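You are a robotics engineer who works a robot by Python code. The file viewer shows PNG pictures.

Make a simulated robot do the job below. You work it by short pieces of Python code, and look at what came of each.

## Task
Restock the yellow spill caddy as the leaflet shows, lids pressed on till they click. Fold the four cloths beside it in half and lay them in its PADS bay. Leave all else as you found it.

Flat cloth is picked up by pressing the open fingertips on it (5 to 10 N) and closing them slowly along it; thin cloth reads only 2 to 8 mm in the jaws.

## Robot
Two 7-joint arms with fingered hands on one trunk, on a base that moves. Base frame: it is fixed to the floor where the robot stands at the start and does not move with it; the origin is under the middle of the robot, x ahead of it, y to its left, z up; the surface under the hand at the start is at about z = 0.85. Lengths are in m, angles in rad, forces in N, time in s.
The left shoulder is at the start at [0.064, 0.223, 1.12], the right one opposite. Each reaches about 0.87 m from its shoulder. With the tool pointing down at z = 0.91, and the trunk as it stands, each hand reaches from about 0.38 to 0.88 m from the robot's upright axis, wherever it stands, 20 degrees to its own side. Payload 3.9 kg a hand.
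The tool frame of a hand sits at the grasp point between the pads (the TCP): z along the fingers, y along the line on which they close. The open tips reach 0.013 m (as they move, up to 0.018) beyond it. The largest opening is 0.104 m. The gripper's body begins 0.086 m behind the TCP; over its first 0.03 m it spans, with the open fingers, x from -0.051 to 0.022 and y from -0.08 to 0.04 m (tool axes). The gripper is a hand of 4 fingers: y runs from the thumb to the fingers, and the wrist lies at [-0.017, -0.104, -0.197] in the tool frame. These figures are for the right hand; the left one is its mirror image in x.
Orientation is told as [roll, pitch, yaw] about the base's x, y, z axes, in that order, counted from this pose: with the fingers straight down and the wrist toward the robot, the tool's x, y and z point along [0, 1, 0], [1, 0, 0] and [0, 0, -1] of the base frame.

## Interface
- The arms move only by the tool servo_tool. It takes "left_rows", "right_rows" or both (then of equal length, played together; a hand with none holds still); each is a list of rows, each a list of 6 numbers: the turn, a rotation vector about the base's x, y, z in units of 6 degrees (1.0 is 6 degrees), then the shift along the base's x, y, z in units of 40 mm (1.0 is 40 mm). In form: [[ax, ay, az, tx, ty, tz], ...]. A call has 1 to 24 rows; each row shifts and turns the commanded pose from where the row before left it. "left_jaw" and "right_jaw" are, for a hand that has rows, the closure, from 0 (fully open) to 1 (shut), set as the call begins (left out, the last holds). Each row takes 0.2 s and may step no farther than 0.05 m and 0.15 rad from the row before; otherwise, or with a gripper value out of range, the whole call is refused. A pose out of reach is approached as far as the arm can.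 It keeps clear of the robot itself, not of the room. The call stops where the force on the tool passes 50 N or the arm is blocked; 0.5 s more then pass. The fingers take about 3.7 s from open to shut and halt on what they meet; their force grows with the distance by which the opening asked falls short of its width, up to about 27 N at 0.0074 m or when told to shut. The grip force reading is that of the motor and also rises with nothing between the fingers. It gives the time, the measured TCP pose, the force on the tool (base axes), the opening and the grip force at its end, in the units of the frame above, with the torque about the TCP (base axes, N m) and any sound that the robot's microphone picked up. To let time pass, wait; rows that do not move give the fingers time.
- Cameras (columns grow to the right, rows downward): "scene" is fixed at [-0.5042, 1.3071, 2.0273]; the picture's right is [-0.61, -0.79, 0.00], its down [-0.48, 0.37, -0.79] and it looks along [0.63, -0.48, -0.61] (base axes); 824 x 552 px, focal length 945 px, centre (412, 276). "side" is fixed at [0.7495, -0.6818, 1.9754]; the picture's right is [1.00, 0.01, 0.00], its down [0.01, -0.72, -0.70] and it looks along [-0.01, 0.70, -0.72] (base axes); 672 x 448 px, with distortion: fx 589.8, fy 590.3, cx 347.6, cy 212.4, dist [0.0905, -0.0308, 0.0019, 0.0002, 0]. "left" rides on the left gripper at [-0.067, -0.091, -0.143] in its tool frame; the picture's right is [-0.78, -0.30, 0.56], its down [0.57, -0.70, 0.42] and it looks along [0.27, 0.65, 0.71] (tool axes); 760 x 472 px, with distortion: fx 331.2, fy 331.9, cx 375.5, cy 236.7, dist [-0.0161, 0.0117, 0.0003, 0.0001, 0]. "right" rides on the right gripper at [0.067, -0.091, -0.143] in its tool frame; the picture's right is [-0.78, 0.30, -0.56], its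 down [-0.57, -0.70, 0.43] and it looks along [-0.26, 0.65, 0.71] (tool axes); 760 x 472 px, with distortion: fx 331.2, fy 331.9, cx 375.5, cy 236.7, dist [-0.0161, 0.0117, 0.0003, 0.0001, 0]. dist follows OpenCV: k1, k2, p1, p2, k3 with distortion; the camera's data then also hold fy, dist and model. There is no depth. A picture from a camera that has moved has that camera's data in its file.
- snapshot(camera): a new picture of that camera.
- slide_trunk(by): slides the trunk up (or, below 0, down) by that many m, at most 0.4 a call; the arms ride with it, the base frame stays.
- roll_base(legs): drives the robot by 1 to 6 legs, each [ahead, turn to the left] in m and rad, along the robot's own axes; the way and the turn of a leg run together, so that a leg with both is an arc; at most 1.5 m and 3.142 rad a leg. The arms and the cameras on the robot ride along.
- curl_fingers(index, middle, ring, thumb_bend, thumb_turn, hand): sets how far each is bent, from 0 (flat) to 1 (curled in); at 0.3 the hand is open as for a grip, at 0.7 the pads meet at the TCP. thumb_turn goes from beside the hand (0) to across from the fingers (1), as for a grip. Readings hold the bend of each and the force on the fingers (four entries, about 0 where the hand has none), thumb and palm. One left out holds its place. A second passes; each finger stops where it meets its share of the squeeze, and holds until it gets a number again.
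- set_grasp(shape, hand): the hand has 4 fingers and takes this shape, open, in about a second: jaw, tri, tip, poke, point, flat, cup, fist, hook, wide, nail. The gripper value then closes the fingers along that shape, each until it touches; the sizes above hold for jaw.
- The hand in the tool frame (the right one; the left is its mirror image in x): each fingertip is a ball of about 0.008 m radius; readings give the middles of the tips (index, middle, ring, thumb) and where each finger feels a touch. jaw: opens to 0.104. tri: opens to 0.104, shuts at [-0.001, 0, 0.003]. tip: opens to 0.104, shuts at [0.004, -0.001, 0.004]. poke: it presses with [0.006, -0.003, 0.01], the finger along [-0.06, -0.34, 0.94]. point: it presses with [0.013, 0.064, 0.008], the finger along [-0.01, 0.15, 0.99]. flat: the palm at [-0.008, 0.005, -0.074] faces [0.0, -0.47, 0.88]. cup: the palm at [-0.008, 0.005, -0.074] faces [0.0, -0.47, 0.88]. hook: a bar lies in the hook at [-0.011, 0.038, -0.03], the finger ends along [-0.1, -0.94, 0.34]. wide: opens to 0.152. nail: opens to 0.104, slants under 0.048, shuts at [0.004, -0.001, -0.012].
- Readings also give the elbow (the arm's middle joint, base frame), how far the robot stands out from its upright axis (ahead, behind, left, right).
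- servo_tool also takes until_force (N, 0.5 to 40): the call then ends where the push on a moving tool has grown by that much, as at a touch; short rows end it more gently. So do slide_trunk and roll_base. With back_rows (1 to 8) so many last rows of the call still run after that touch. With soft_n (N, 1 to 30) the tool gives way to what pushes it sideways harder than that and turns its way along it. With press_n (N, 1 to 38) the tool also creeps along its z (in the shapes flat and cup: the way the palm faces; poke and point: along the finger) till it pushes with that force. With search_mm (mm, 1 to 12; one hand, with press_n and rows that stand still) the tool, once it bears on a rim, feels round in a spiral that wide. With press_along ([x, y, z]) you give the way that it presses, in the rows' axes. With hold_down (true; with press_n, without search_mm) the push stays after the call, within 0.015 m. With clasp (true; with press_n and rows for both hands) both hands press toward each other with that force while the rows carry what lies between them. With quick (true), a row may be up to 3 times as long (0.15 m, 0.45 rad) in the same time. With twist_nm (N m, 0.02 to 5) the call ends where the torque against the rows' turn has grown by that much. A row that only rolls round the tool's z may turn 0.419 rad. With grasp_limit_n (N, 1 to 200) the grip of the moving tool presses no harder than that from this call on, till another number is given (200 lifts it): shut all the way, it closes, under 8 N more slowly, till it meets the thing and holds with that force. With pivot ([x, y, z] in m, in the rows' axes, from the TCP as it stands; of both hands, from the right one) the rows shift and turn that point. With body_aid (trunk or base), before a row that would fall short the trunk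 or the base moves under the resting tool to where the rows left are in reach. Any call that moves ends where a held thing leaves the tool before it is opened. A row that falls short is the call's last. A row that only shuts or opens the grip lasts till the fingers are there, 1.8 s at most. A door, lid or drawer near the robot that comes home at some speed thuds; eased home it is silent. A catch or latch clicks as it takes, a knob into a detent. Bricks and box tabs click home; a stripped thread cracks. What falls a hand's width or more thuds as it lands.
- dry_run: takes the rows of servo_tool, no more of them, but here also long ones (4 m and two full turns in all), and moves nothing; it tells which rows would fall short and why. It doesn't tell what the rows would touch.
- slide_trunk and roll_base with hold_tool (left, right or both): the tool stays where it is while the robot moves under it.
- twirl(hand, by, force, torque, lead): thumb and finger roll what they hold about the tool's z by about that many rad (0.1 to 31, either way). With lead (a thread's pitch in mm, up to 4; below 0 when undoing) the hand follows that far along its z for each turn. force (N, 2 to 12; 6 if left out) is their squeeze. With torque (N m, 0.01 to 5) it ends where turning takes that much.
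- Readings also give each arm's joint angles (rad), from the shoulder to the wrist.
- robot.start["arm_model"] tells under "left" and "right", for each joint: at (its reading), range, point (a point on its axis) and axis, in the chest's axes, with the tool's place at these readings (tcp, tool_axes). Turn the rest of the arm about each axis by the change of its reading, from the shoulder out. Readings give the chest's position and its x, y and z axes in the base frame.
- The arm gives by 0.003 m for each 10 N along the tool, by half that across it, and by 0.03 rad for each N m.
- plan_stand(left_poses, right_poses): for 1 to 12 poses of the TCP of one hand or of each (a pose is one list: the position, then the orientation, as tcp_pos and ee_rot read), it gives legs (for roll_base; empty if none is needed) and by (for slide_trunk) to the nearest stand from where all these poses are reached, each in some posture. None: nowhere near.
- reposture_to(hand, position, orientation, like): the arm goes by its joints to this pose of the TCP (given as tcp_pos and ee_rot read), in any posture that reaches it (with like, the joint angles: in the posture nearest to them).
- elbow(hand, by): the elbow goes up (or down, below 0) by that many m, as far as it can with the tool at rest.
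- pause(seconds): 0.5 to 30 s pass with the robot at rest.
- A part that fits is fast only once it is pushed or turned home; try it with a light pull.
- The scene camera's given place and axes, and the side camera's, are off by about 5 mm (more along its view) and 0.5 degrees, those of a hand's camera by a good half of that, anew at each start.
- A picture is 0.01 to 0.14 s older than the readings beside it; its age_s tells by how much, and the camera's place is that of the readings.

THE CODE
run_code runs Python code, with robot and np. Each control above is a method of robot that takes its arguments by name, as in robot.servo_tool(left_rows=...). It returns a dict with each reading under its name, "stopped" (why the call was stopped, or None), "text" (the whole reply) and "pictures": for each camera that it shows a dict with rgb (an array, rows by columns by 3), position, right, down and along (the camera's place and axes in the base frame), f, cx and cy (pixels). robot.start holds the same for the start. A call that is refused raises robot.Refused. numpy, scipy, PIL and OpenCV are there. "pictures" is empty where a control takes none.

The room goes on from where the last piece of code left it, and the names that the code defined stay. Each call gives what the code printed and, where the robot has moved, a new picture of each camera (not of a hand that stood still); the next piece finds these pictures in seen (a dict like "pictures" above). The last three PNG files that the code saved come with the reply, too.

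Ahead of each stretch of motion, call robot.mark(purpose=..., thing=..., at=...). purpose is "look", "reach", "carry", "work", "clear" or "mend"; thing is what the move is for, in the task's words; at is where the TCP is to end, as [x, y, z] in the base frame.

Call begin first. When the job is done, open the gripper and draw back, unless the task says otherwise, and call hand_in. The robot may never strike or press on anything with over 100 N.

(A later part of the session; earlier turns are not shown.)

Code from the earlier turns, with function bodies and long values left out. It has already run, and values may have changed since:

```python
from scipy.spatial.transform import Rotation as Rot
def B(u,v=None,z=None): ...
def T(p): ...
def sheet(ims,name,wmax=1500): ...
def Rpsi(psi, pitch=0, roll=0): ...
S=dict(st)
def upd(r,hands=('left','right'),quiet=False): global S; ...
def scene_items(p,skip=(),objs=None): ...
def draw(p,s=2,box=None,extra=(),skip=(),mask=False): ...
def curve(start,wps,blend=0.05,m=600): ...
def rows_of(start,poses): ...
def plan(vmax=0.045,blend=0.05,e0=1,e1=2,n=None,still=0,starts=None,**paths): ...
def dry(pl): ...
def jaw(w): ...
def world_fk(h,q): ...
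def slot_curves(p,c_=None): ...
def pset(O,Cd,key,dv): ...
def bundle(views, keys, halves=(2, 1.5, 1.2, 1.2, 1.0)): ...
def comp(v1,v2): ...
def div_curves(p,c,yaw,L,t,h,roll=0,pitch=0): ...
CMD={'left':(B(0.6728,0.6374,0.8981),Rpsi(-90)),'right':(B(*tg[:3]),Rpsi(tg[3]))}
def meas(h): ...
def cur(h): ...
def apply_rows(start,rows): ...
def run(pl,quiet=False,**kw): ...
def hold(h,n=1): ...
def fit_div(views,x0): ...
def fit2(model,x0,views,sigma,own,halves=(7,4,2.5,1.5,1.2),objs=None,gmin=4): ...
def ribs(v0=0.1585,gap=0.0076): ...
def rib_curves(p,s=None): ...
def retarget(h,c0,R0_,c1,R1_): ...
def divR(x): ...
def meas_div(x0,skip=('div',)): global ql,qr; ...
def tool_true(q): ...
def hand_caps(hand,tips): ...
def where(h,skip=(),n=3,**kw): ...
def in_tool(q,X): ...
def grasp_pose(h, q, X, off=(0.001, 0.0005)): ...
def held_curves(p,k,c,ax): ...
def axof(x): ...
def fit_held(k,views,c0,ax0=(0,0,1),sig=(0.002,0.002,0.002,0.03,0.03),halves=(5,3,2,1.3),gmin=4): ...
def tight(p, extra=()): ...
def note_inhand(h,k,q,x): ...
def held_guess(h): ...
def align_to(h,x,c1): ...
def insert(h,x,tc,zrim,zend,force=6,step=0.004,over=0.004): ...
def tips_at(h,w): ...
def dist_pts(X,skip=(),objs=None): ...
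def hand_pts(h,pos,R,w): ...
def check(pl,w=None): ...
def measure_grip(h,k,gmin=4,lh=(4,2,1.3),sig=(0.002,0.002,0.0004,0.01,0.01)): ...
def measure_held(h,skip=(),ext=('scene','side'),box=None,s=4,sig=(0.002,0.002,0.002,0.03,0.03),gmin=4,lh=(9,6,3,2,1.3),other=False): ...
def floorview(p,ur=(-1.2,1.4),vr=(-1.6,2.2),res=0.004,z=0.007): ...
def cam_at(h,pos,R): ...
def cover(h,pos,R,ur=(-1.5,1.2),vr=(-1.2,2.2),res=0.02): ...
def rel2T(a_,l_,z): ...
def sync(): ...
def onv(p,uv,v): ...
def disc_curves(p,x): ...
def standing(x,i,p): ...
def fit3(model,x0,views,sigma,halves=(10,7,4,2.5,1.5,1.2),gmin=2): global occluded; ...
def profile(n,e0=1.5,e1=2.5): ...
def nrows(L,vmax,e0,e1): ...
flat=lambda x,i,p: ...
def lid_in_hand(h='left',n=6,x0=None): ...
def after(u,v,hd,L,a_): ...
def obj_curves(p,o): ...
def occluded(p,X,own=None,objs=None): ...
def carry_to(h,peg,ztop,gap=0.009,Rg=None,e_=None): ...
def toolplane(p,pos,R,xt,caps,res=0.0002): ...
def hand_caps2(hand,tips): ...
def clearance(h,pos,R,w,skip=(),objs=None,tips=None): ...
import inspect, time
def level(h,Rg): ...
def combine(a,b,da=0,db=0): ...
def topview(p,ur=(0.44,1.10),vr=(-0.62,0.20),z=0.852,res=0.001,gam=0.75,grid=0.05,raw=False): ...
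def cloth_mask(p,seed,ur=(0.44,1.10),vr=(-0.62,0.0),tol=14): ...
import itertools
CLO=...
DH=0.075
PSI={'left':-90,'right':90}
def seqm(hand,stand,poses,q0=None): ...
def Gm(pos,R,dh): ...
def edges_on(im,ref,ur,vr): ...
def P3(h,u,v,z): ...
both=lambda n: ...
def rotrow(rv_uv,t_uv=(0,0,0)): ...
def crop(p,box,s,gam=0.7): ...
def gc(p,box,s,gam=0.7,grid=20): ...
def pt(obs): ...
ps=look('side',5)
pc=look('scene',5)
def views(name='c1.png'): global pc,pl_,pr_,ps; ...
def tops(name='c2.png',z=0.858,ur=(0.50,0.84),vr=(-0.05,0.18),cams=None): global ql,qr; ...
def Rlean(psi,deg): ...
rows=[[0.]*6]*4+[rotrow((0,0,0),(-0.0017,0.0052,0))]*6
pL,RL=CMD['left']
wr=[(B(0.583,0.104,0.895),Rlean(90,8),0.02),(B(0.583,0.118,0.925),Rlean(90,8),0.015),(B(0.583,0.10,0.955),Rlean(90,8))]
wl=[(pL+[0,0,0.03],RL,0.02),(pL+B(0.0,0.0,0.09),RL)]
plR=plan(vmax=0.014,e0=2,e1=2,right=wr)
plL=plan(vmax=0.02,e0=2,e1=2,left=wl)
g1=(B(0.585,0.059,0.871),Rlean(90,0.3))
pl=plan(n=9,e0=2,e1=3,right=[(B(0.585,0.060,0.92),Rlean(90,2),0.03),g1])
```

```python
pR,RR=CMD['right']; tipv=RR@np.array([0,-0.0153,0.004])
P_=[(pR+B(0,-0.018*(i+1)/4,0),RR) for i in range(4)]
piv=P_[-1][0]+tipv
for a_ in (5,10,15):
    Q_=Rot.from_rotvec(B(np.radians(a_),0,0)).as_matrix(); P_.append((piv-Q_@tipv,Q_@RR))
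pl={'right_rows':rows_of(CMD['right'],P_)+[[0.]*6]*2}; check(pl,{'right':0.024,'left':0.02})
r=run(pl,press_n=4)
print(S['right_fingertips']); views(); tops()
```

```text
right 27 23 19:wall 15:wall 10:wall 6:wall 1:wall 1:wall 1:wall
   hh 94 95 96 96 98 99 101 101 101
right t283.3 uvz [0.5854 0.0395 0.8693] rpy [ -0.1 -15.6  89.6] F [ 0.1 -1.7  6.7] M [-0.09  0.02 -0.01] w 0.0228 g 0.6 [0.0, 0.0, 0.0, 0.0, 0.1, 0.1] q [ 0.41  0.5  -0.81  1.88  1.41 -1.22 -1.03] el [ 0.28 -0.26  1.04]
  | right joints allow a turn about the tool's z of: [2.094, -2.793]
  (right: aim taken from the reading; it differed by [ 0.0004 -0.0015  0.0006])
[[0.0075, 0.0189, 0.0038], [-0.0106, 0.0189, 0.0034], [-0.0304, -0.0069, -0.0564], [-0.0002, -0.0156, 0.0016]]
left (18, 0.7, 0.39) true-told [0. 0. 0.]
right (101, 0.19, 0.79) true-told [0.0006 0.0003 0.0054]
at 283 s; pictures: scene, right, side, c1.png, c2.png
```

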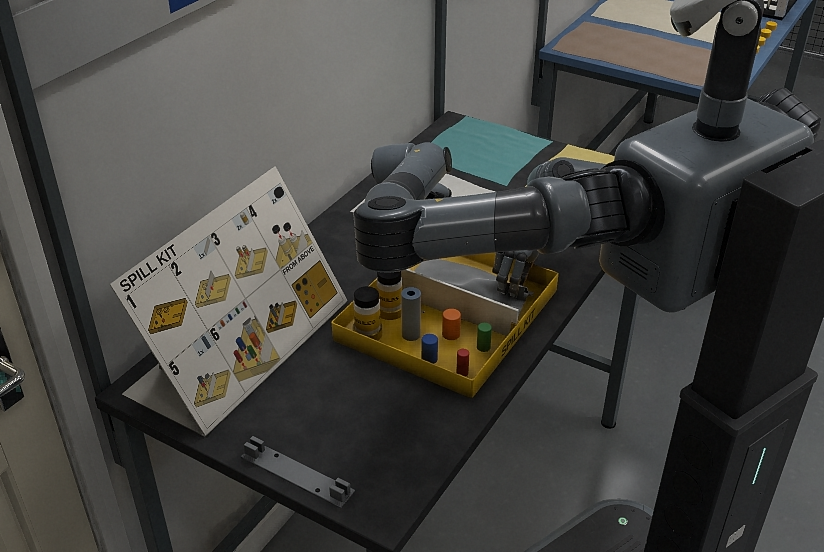

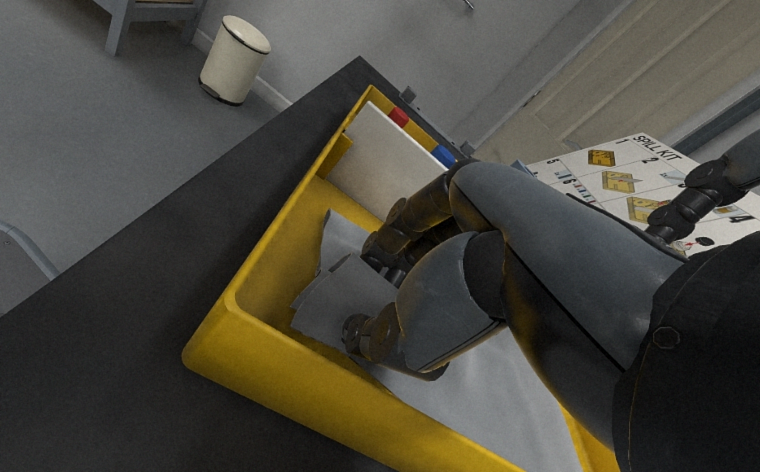

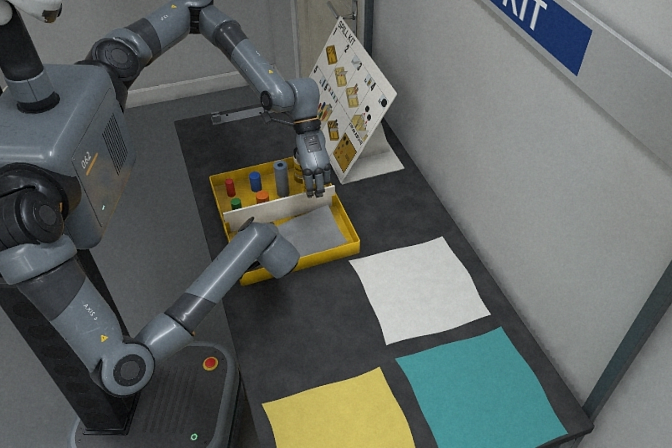

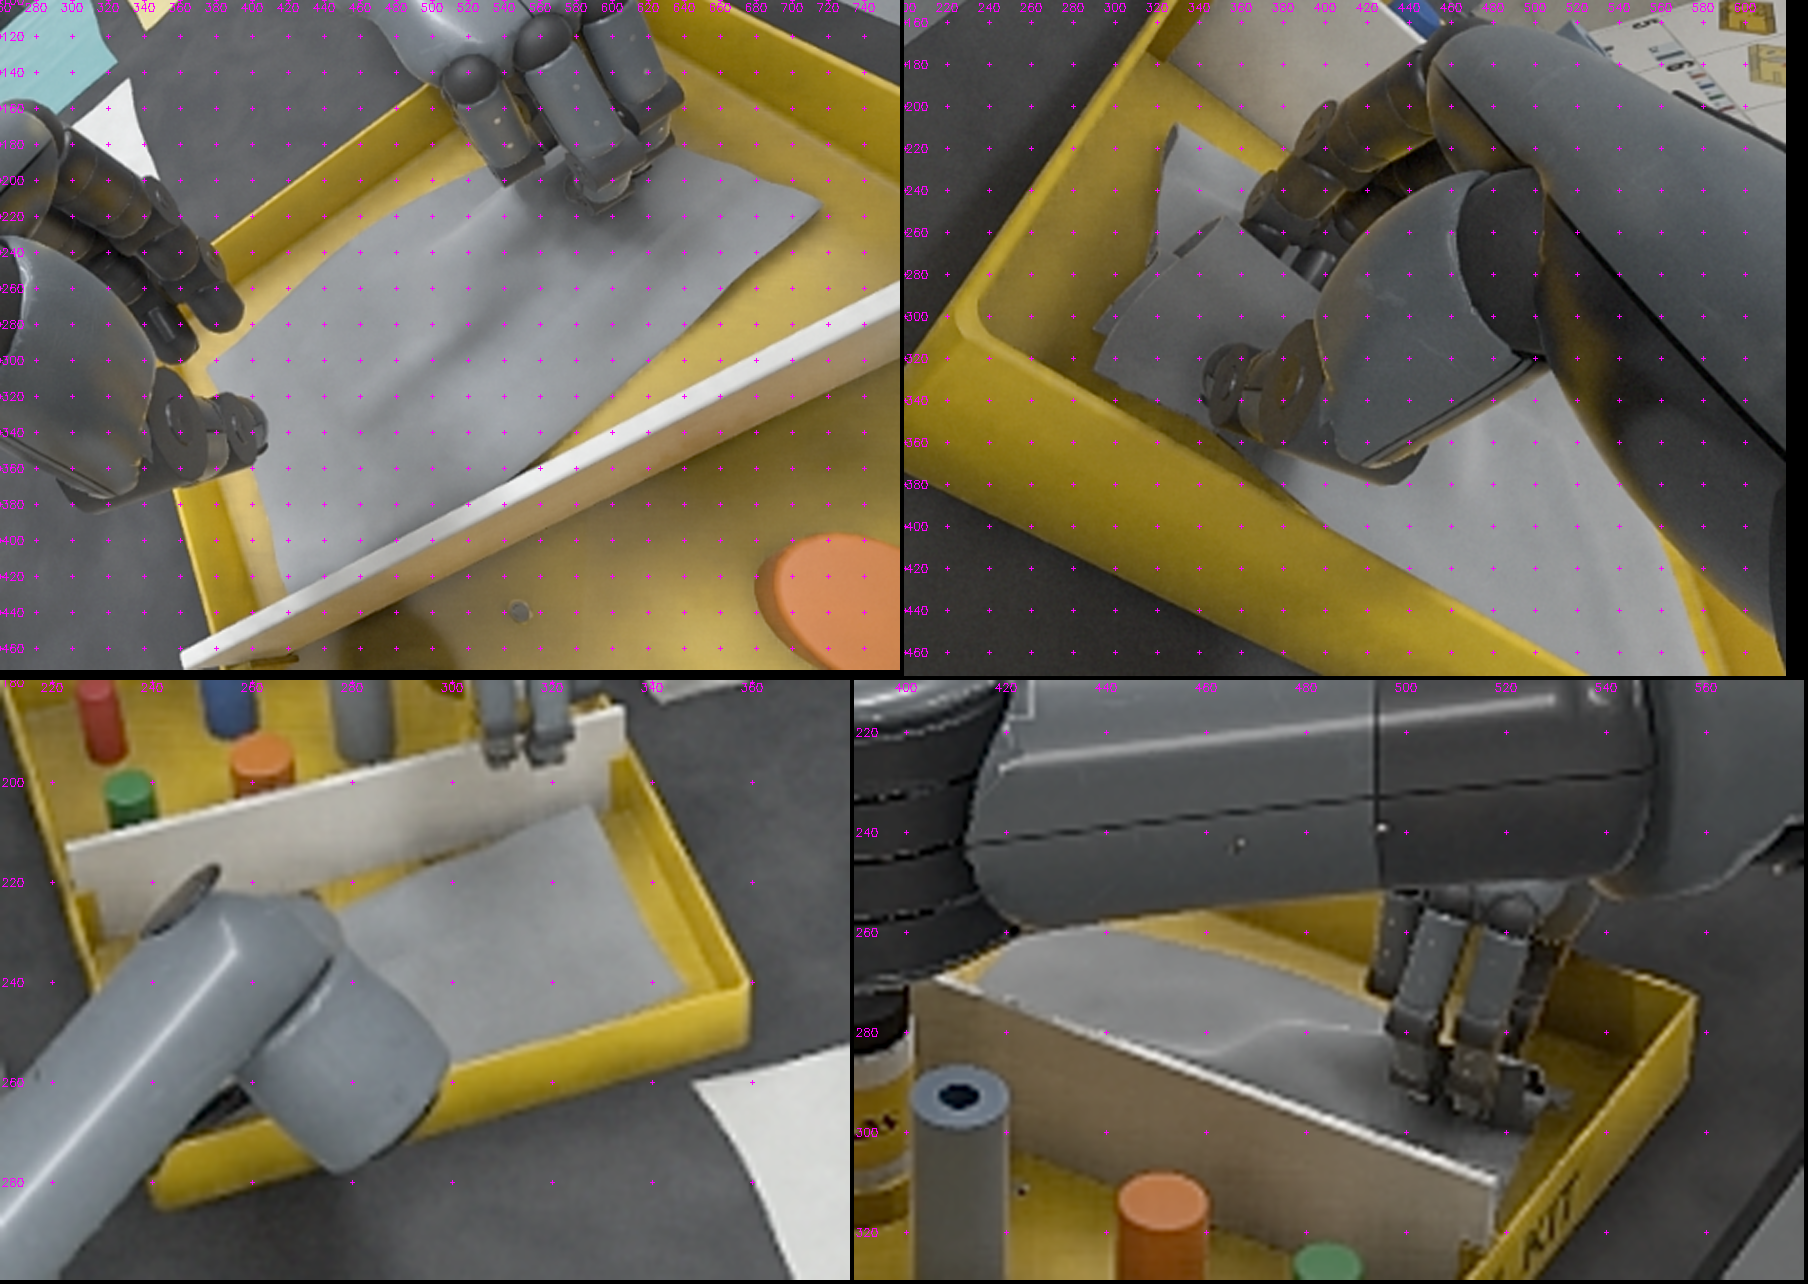

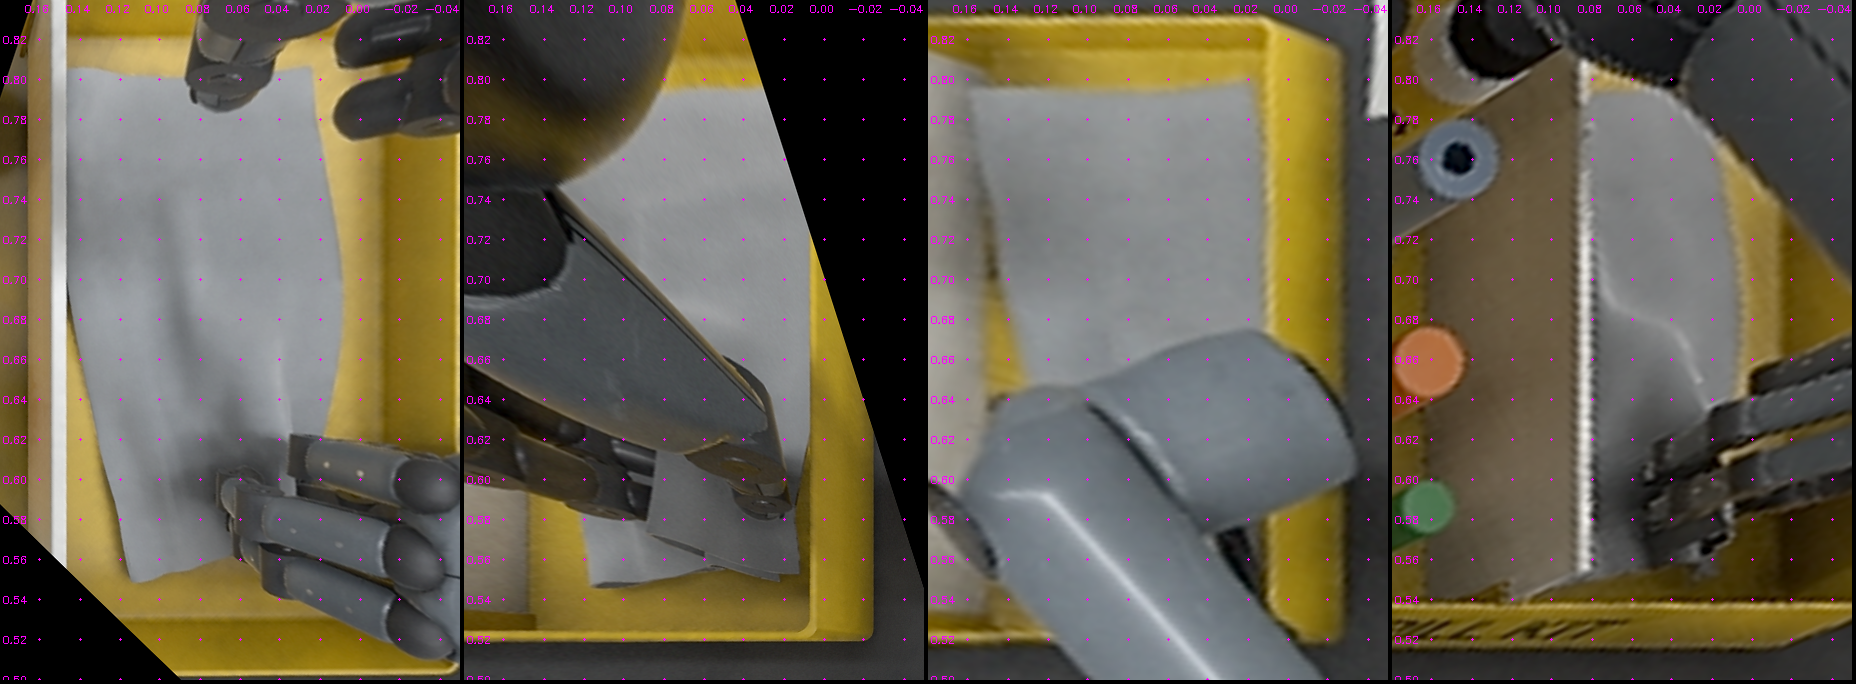

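```python
pR,RR=CMD['right']; tipv=RR@np.array([0,-0.0156,0.004]); piv=pR+tipv+B(0,0.002,0); P_=[]
for a_ in (-4.2,-8.4,-12.4):
    Q_=Rot.from_rotvec(B(np.radians(a_),0,0)).as_matrix(); P_.append((piv-Q_@tipv,Q_@RR))
r=run({'right_rows':rows_of(CMD['right'],P_)+[[0.]*6]},press_n=4); print(S['right_bend'],S['right_fingertips'])
r=robot.curl_fingers(index=0.37,middle=0.37,hand='right'); upd(r,['right']); print(S['right_bend'],S['right_fingertips'])
views(); tops()
```

```text
right t284.3 uvz [0.585  0.043  0.8665] rpy [ 0.1 -3.1 90. ] F [-0.1  0.3  1.3] M [ 0.01 -0.   -0.02] w 0.0225 g 0.5 [0.0, 0.1, 0.0, 0.1, 0.0, 0.0] q [ 0.49  0.48 -0.93  1.92  1.2  -1.27 -0.84] el [ 0.3  -0.26  1.05]
  | right joints allow a turn about the tool's z of: [2.094, -1.396]
  (right: aim taken from the reading; it differed by [-0.0004  0.0001  0.0004])
[0.61, 0.62, 0.96, 0.62, 1.0] [[0.0075, 0.0189, 0.0038], [-0.0106, 0.0189, 0.0034], [-0.0304, -0.0069, -0.0564], [0.0003, -0.0183, 0.0028]]
right t285.6 uvz [0.5845 0.0427 0.8666] rpy [ 0.1 -3.2 90. ] F [0.2 0.3 2.1] M [-0.01 -0.01  0.  ] w 0.0429 g 0.1 [0.1, 0.0, 0.0, 0.0, 0.0, 0.0] q [ 0.49  0.48 -0.93  1.92  1.2  -1.27 -0.84] el [ 0.3  -0.26  1.05]
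[0.45, 0.47, 0.96, 0.62, 1.0] [[0.0106, 0.0396, 0.0051], [-0.0108, 0.0369, 0.0067], [-0.0304, -0.0069, -0.0564], [0.0003, -0.0183, 0.0028]]
left (22, 0.92, 0.32) true-told [0. 0. 0.]
right (133, 0.24, 0.84) true-told [0.0003 0.0023 0.0058]
at 286 s; pictures: scene, right, side, c1.png, c2.png
```

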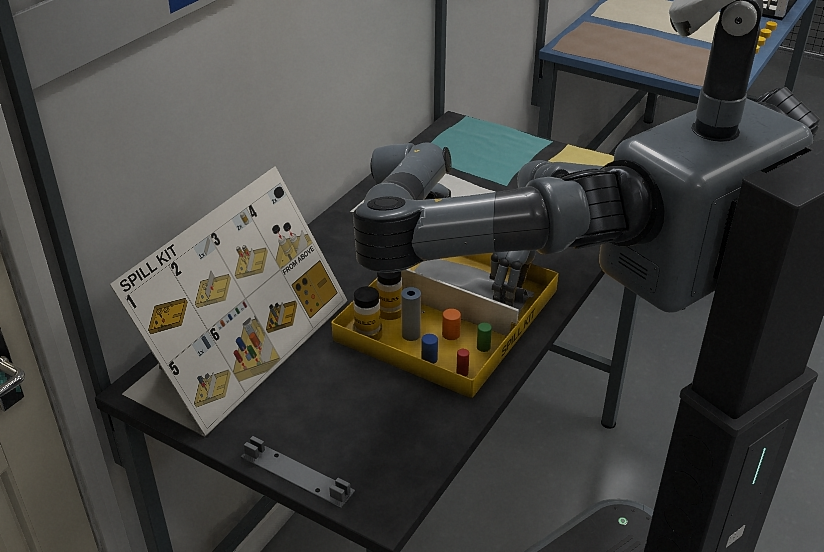

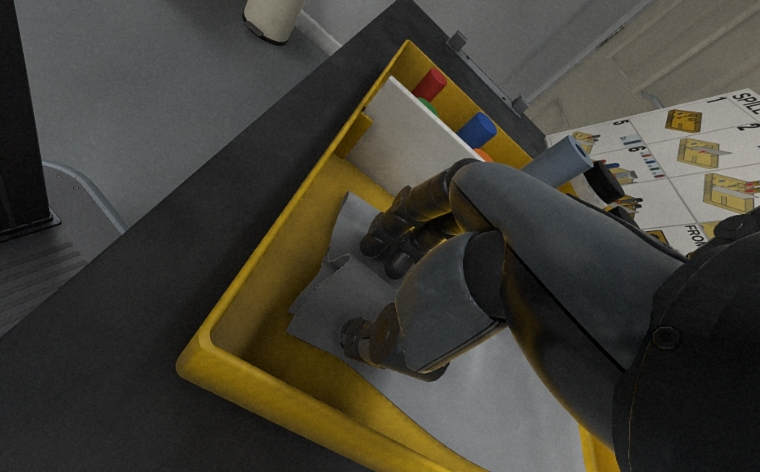

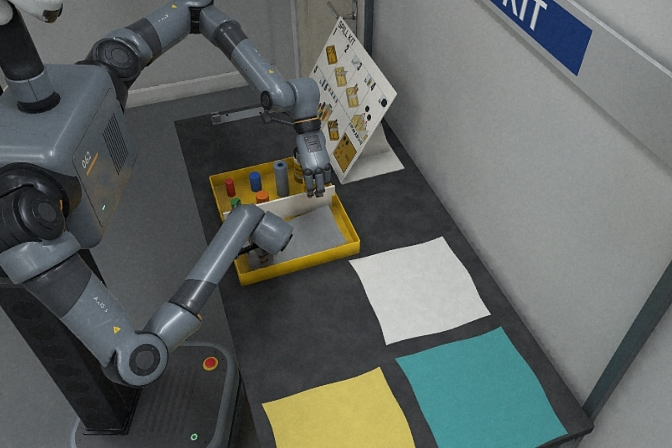

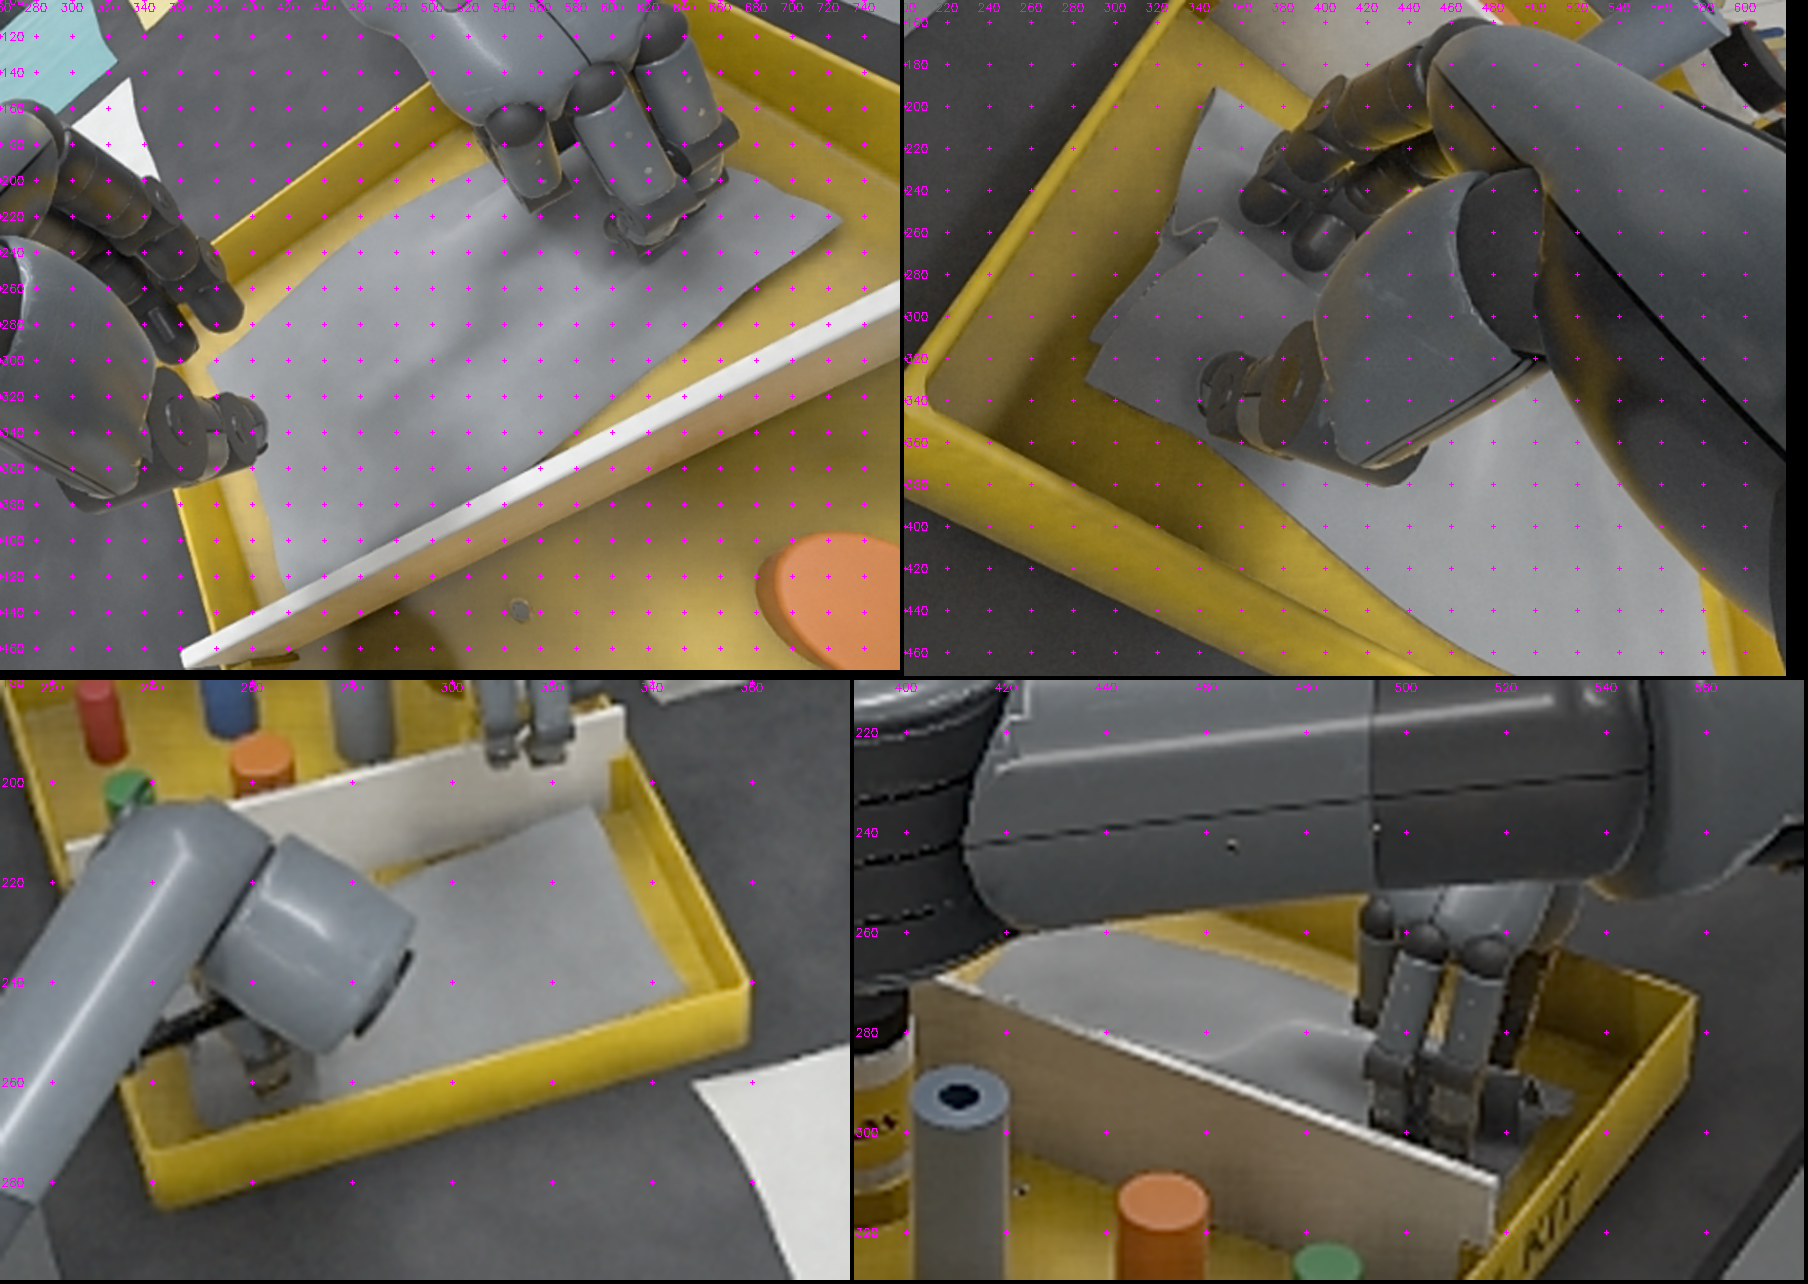

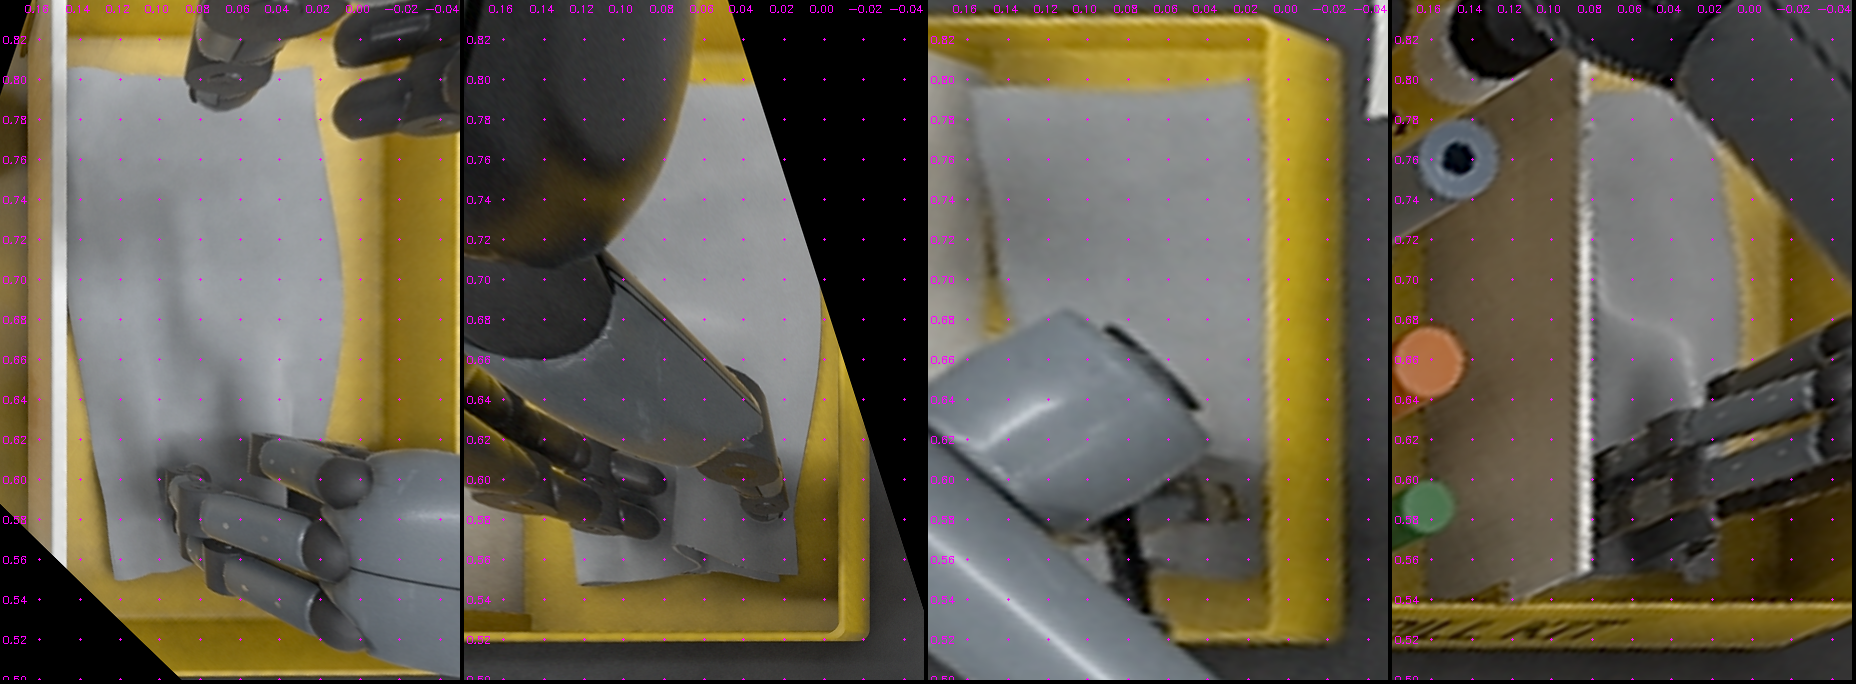

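```python
pR,RR=CMD['right']
pl=plan(vmax=0.015,e0=2,e1=2,right=[(pR+[0,0,0.042],RR)])
r=run(pl)
print(S['right_bend'],S['right_fingertips'])
views(); tops()
```

```text
STOPPED: stopped in row 3 (right hand): the held thing left the tool; the commanded pose is now the measured one
right t286.4 uvz [0.5844 0.043  0.8905] rpy [ 0.1 -3.3 90. ] F [-0.  -0.1 -0.3] M [ 0.04  0.01 -0.01] w 0.0537 g 0.0 [0.0, 0.1, 0.0, 0.0, 0.1, 0.1] q [ 0.51  0.5  -0.9   1.97  1.22 -1.31 -0.79] el [ 0.31 -0.26  1.05]
  | right joints allow a turn about the tool's z of: [2.269, -1.396]
  | stopped in row 3 (right hand): the held thing left the tool; the commanded pose is now the measured one
  (right: aim taken from the reading; it differed by [-0.0005 -0.     -0.018 ])
[0.39, 0.38, 0.96, 0.52, 1.0] [[0.0111, 0.0493, 0.0044], [-0.0112, 0.0494, 0.0042], [-0.0304, -0.0069, -0.0564], [0.0007, -0.0188, 0.0032]]
left (20, 0.95, 0.25) true-told [0. 0. 0.]
right (135, 0.23, 0.94) true-told [0.0002 0.002  0.0058]
at 286 s; pictures: scene, right, side, c1.png, c2.png
```

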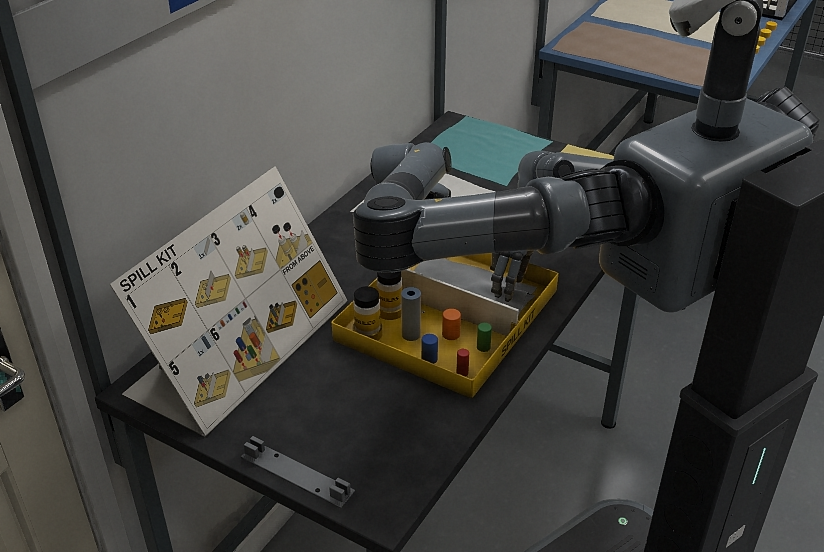

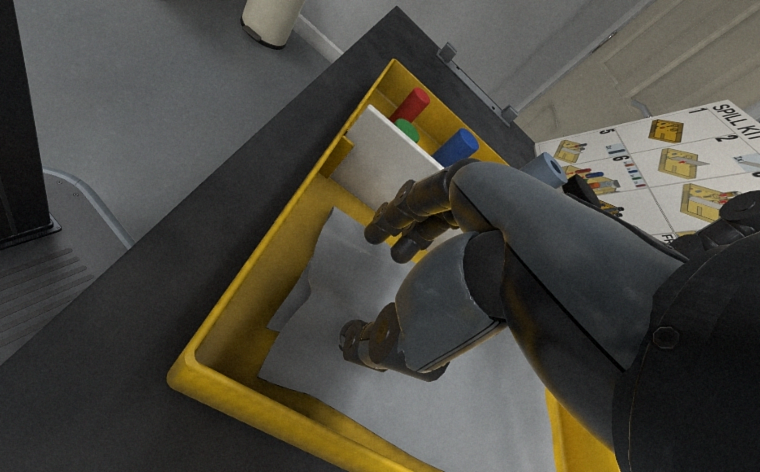

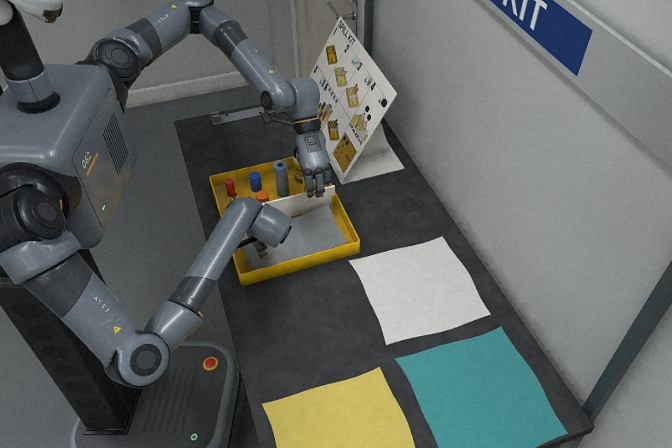

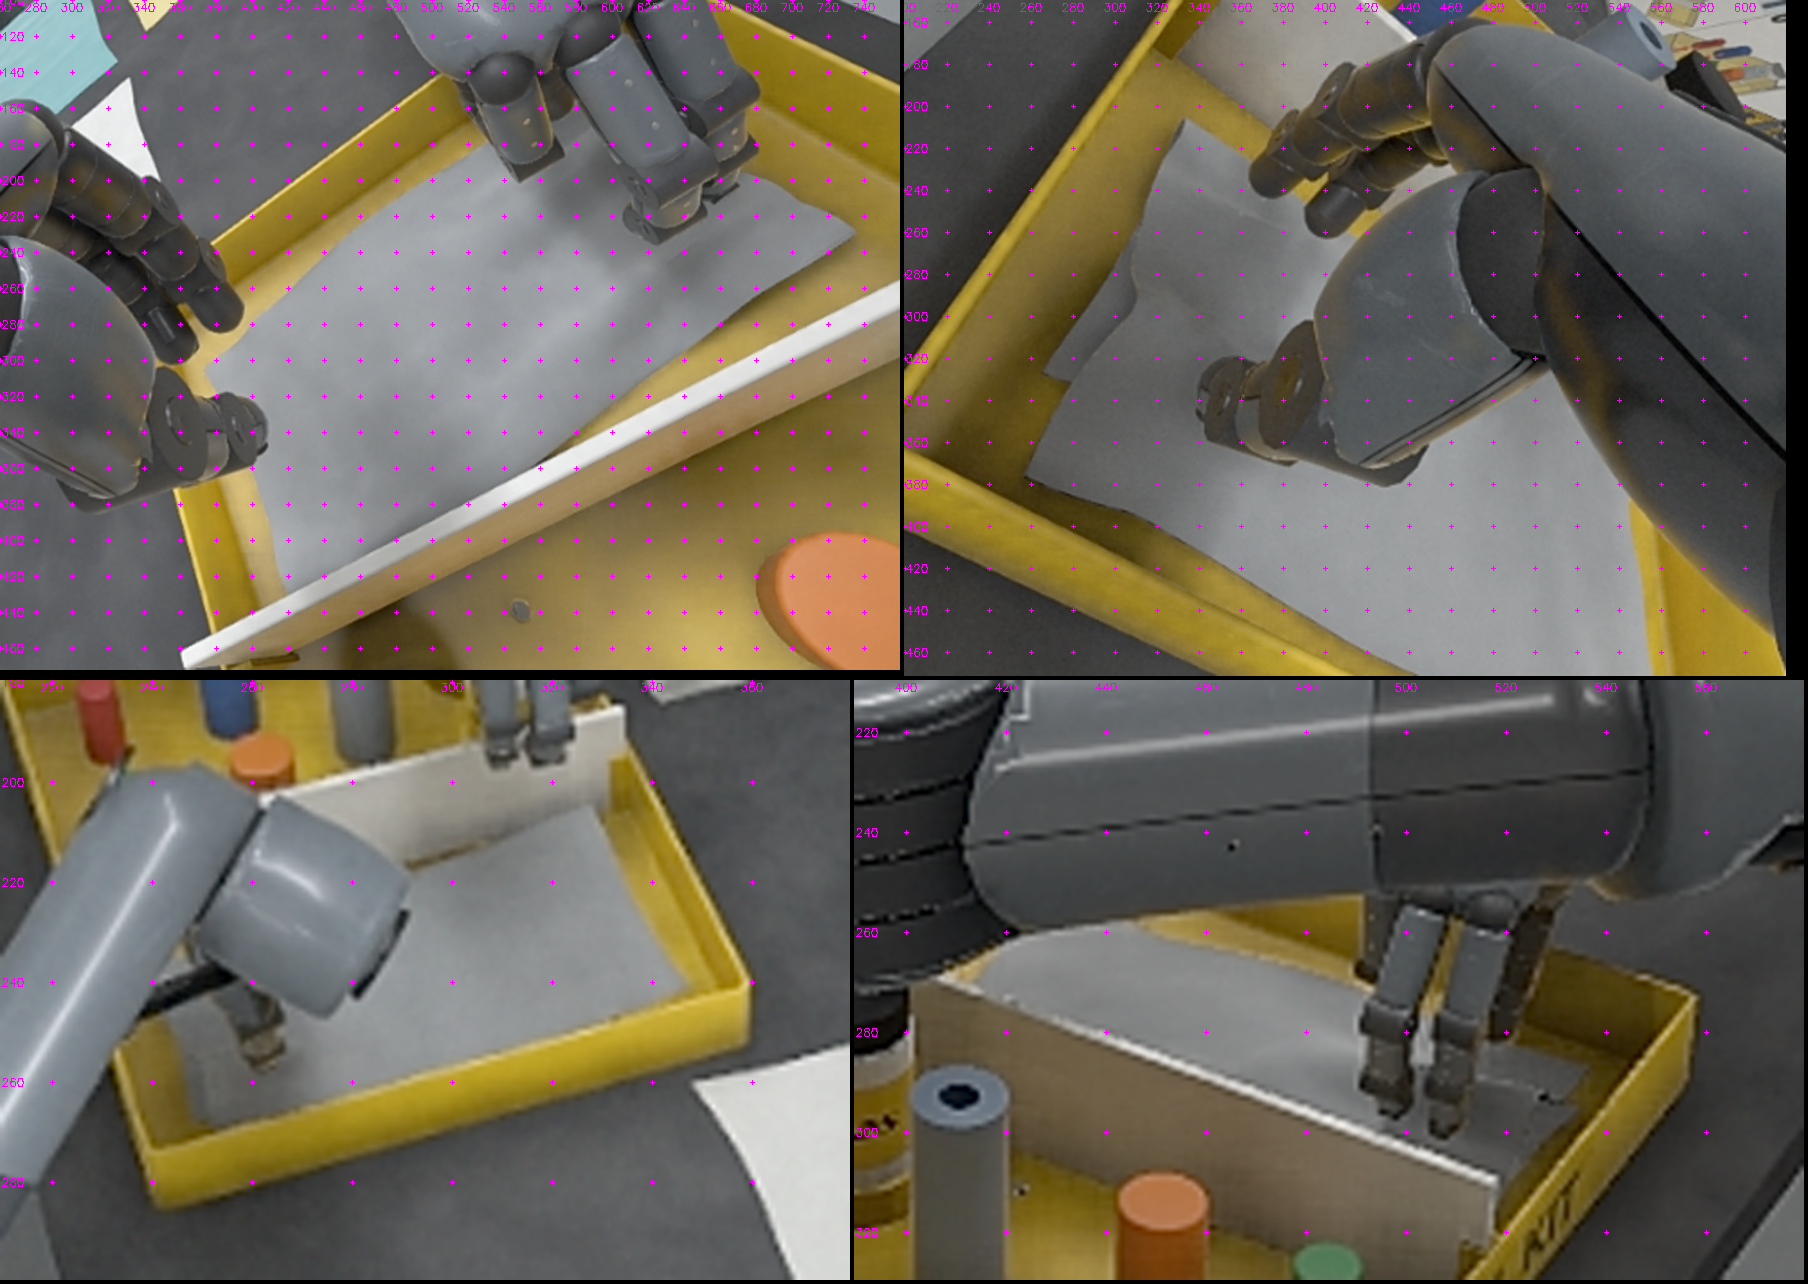

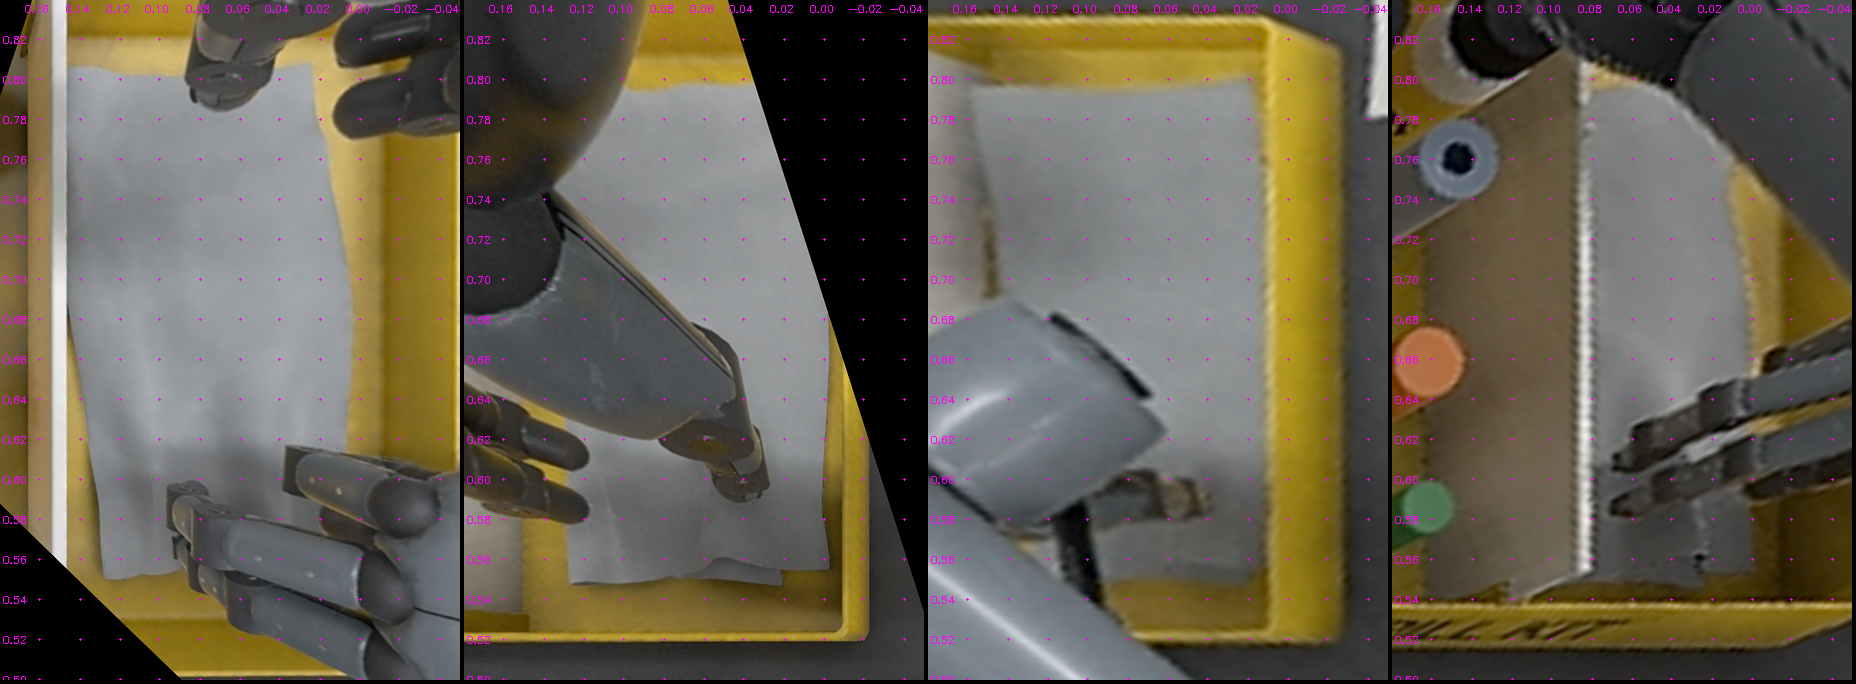

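```python
print(S['stands out'],S['trunk travel left (down, up)'],S['chest position'])
# chest lower corners from the two fixed cameras
sheet([gc(pc,(580,200,824,420),4),gc(ps,(0,130,200,330),4.4)],'c1.png',1900)
t0=time.time(); RES={}
for ub,vb,hd,zc in itertools.product((0.21,0.26,0.31,0.35,0.39),(-0.30,-0.24,-0.18,-0.12,-0.06,0.0,0.06),(-50,-40,-30,-20,-10,0,10,20,30),(1.20,1.27)):
    st=(ub,vb,hd,zc)
    for far in ('left','right'):
        sg={h:(1 if h==far else -1) for h in PSI}
        mb=min(seqm(h,st,[(0.67+sg[h]*DH,-0.05,0.96,PSI[h]),(0.67+sg[h]*DH,0.08,0.885,PSI[h]),(0.67+sg[h]*DH,0.11,0.94,PSI[h])])[0] for h in PSI)
        r_={'bay':mb}
        for k,(cu,vn,vf) in CLO.items():
            if k=='gray': continue
            m_=9
            for h in PSI:
                v_=vf if sg[h]>0 else vn
                m_=min(m_,seqm(h,st,[(cu+sg[h]*DH,v_,0.864,PSI[h]),(cu+sg[h]*DH-(0.02 if cu>0.8 else 0),v_+0.01,0.98,PSI[h])])[0])
                if m_<0: break
            r_[k]=m_
        RES[st+(far,)]=r_
    if time.time()-t0>900: print('time'); break
print(time.time()-t0,len(RES))
for ks in (['white'],['yellow'],['teal'],['white','yellow'],['white','teal'],['yellow','teal'],['white','yellow','teal']):
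  for far in ('left','right'):
    sc=sorted(((min([r_['bay']]+[r_[k] for k in ks]),st[:4]) for st,r_ in RES.items() if st[4]==far),reverse=True)[:6]
    print(ks,far,[(round(float(a_),2),b_) for a_,b_ in sc])
```

```text
[0.55, 0.24, 0.56, 0.4] [-0.723, 0.217] [0.1507, 0.1929, 1.2697]
40.76884579658508 1260
['white'] left [(0.37, (0.31, -0.24, 0, 1.2)), (0.35, (0.35, -0.3, 10, 1.2)), (0.31, (0.26, -0.06, -20, 1.2)), (0.3, (0.31, -0.18, -10, 1.27)), (0.3, (0.31, -0.12, -10, 1.27)), (0.29, (0.39, -0.24, 10, 1.27))]
['white'] right [(0.41, (0.31, -0.3, 30, 1.27)), (0.32, (0.31, -0.24, 30, 1.27)), (0.32, (0.26, -0.18, 20, 1.27)), (0.31, (0.31, -0.3, 30, 1.2)), (0.28, (0.26, -0.3, 20, 1.2)), (0.28, (0.31, -0.18, 30, 1.27))]
['yellow'] left [(0.47, (0.21, -0.06, -20, 1.2)), (0.46, (0.21, 0.0, -30, 1.2)), (0.42, (0.26, -0.06, -20, 1.27)), (0.42, (0.21, 0.0, -30, 1.27)), (0.41, (0.21, -0.06, -20, 1.27)), (0.38, (0.21, -0.12, -10, 1.2))]
['yellow'] right [(0.36, (0.21, -0.24, 20, 1.2)), (0.34, (0.21, -0.24, 10, 1.2)), (0.33, (0.21, -0.3, 20, 1.2)), (0.33, (0.21, -0.24, 10, 1.27)), (0.31, (0.21, -0.24, 20, 1.27)), (0.31, (0.21, -0.18, 10, 1.27))]
['teal'] left [(0.13, (0.39, -0.3, 0, 1.2)), (0.09, (0.35, -0.3, 0, 1.2)), (0.08, (0.35, -0.24, -10, 1.2)), (0.04, (0.39, -0.3, 0, 1.27)), (0.02, (0.39, -0.24, 0, 1.2)), (0.02, (0.31, -0.24, -20, 1.2))]
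['teal'] right [(0.19, (0.26, -0.3, 10, 1.2)), (0.12, (0.31, -0.3, 20, 1.2)), (0.07, (0.35, -0.3, 30, 1.2)), (0.06, (0.31, -0.3, 10, 1.27)), (0.04, (0.35, -0.3, 20, 1.27)), (0.04, (0.39, -0.3, 30, 1.27))]
['white', 'yellow'] left [(0.31, (0.26, -0.06, -20, 1.2)), (0.28, (0.26, -0.12, -20, 1.2)), (0.28, (0.26, -0.12, -20, 1.27)), (0.18, (0.31, 0.0, -20, 1.27)), (0.17, (0.31, -0.06, -20, 1.27)), (0.14, (0.31, -0.12, -20, 1.27))]
['white', 'yellow'] right [(0.2, (0.26, -0.18, 20, 1.2)), (0.19, (0.26, -0.24, 20, 1.2)), (0.16, (0.26, -0.24, 20, 1.27)), (0.15, (0.26, -0.18, 20, 1.27)), (0.1, (0.31, -0.18, 20, 1.27)), (0.08, (0.26, -0.3, 20, 1.2))]
['white', 'teal'] left [(0.13, (0.39, -0.3, 0, 1.2)), (0.09, (0.35, -0.3, 0, 1.2)), (0.08, (0.35, -0.24, -10, 1.2)), (0.04, (0.39, -0.3, 0, 1.27)), (0.02, (0.39, -0.24, 0, 1.2)), (0.02, (0.31, -0.24, -20, 1.2))]
['white', 'teal'] right [(0.12, (0.31, -0.3, 20, 1.2)), (0.07, (0.35, -0.3, 30, 1.2)), (0.04, (0.35, -0.3, 20, 1.27)), (0.04, (0.39, -0.3, 30, 1.27)), (-0.01, (0.31, -0.3, 20, 1.27)), (-0.03, (0.31, -0.3, 10, 1.2))]
['yellow', 'teal'] left [(-0.0, (0.31, -0.24, -20, 1.2)), (-0.04, (0.31, -0.18, -30, 1.27)), (-0.04, (0.31, -0.18, -30, 1.2)), (-0.09, (0.35, -0.3, -10, 1.27)), (-0.11, (0.39, -0.24, -20, 1.27)), (-0.12, (0.35, -0.24, -30, 1.2))]
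['yellow', 'teal'] right [(0.19, (0.26, -0.3, 10, 1.2)), (0.03, (0.31, -0.3, 10, 1.27)), (-0.04, (0.31, -0.24, 10, 1.27)), (-0.05, (0.31, -0.3, 10, 1.2)), (-0.08, (0.39, -0.3, 30, 1.27)), (-0.08, (0.31, -0.3, 20, 1.27))]
['white', 'yellow', 'teal'] left [(-0.0, (0.31, -0.24, -20, 1.2)), (-0.04, (0.31, -0.18, -30, 1.27)), (-0.04, (0.31, -0.18, -30, 1.2)), (-0.09, (0.35, -0.3, -10, 1.27)), (-0.11, (0.39, -0.24, -20, 1.27)), (-0.12, (0.35, -0.24, -30, 1.2))]
['white', 'yellow', 'teal'] right [(-0.04, (0.31, -0.24, 10, 1.27)), (-0.05, (0.31, -0.3, 10, 1.2)), (-0.08, (0.39, -0.3, 30, 1.27)), (-0.08, (0.31, -0.3, 20, 1.27)), (-0.12, (0.39, -0.3, 20, 1.27)), (-0.14, (0.35, -0.3, 20, 1.2))]
at 286 s; pictures: c1.png
```

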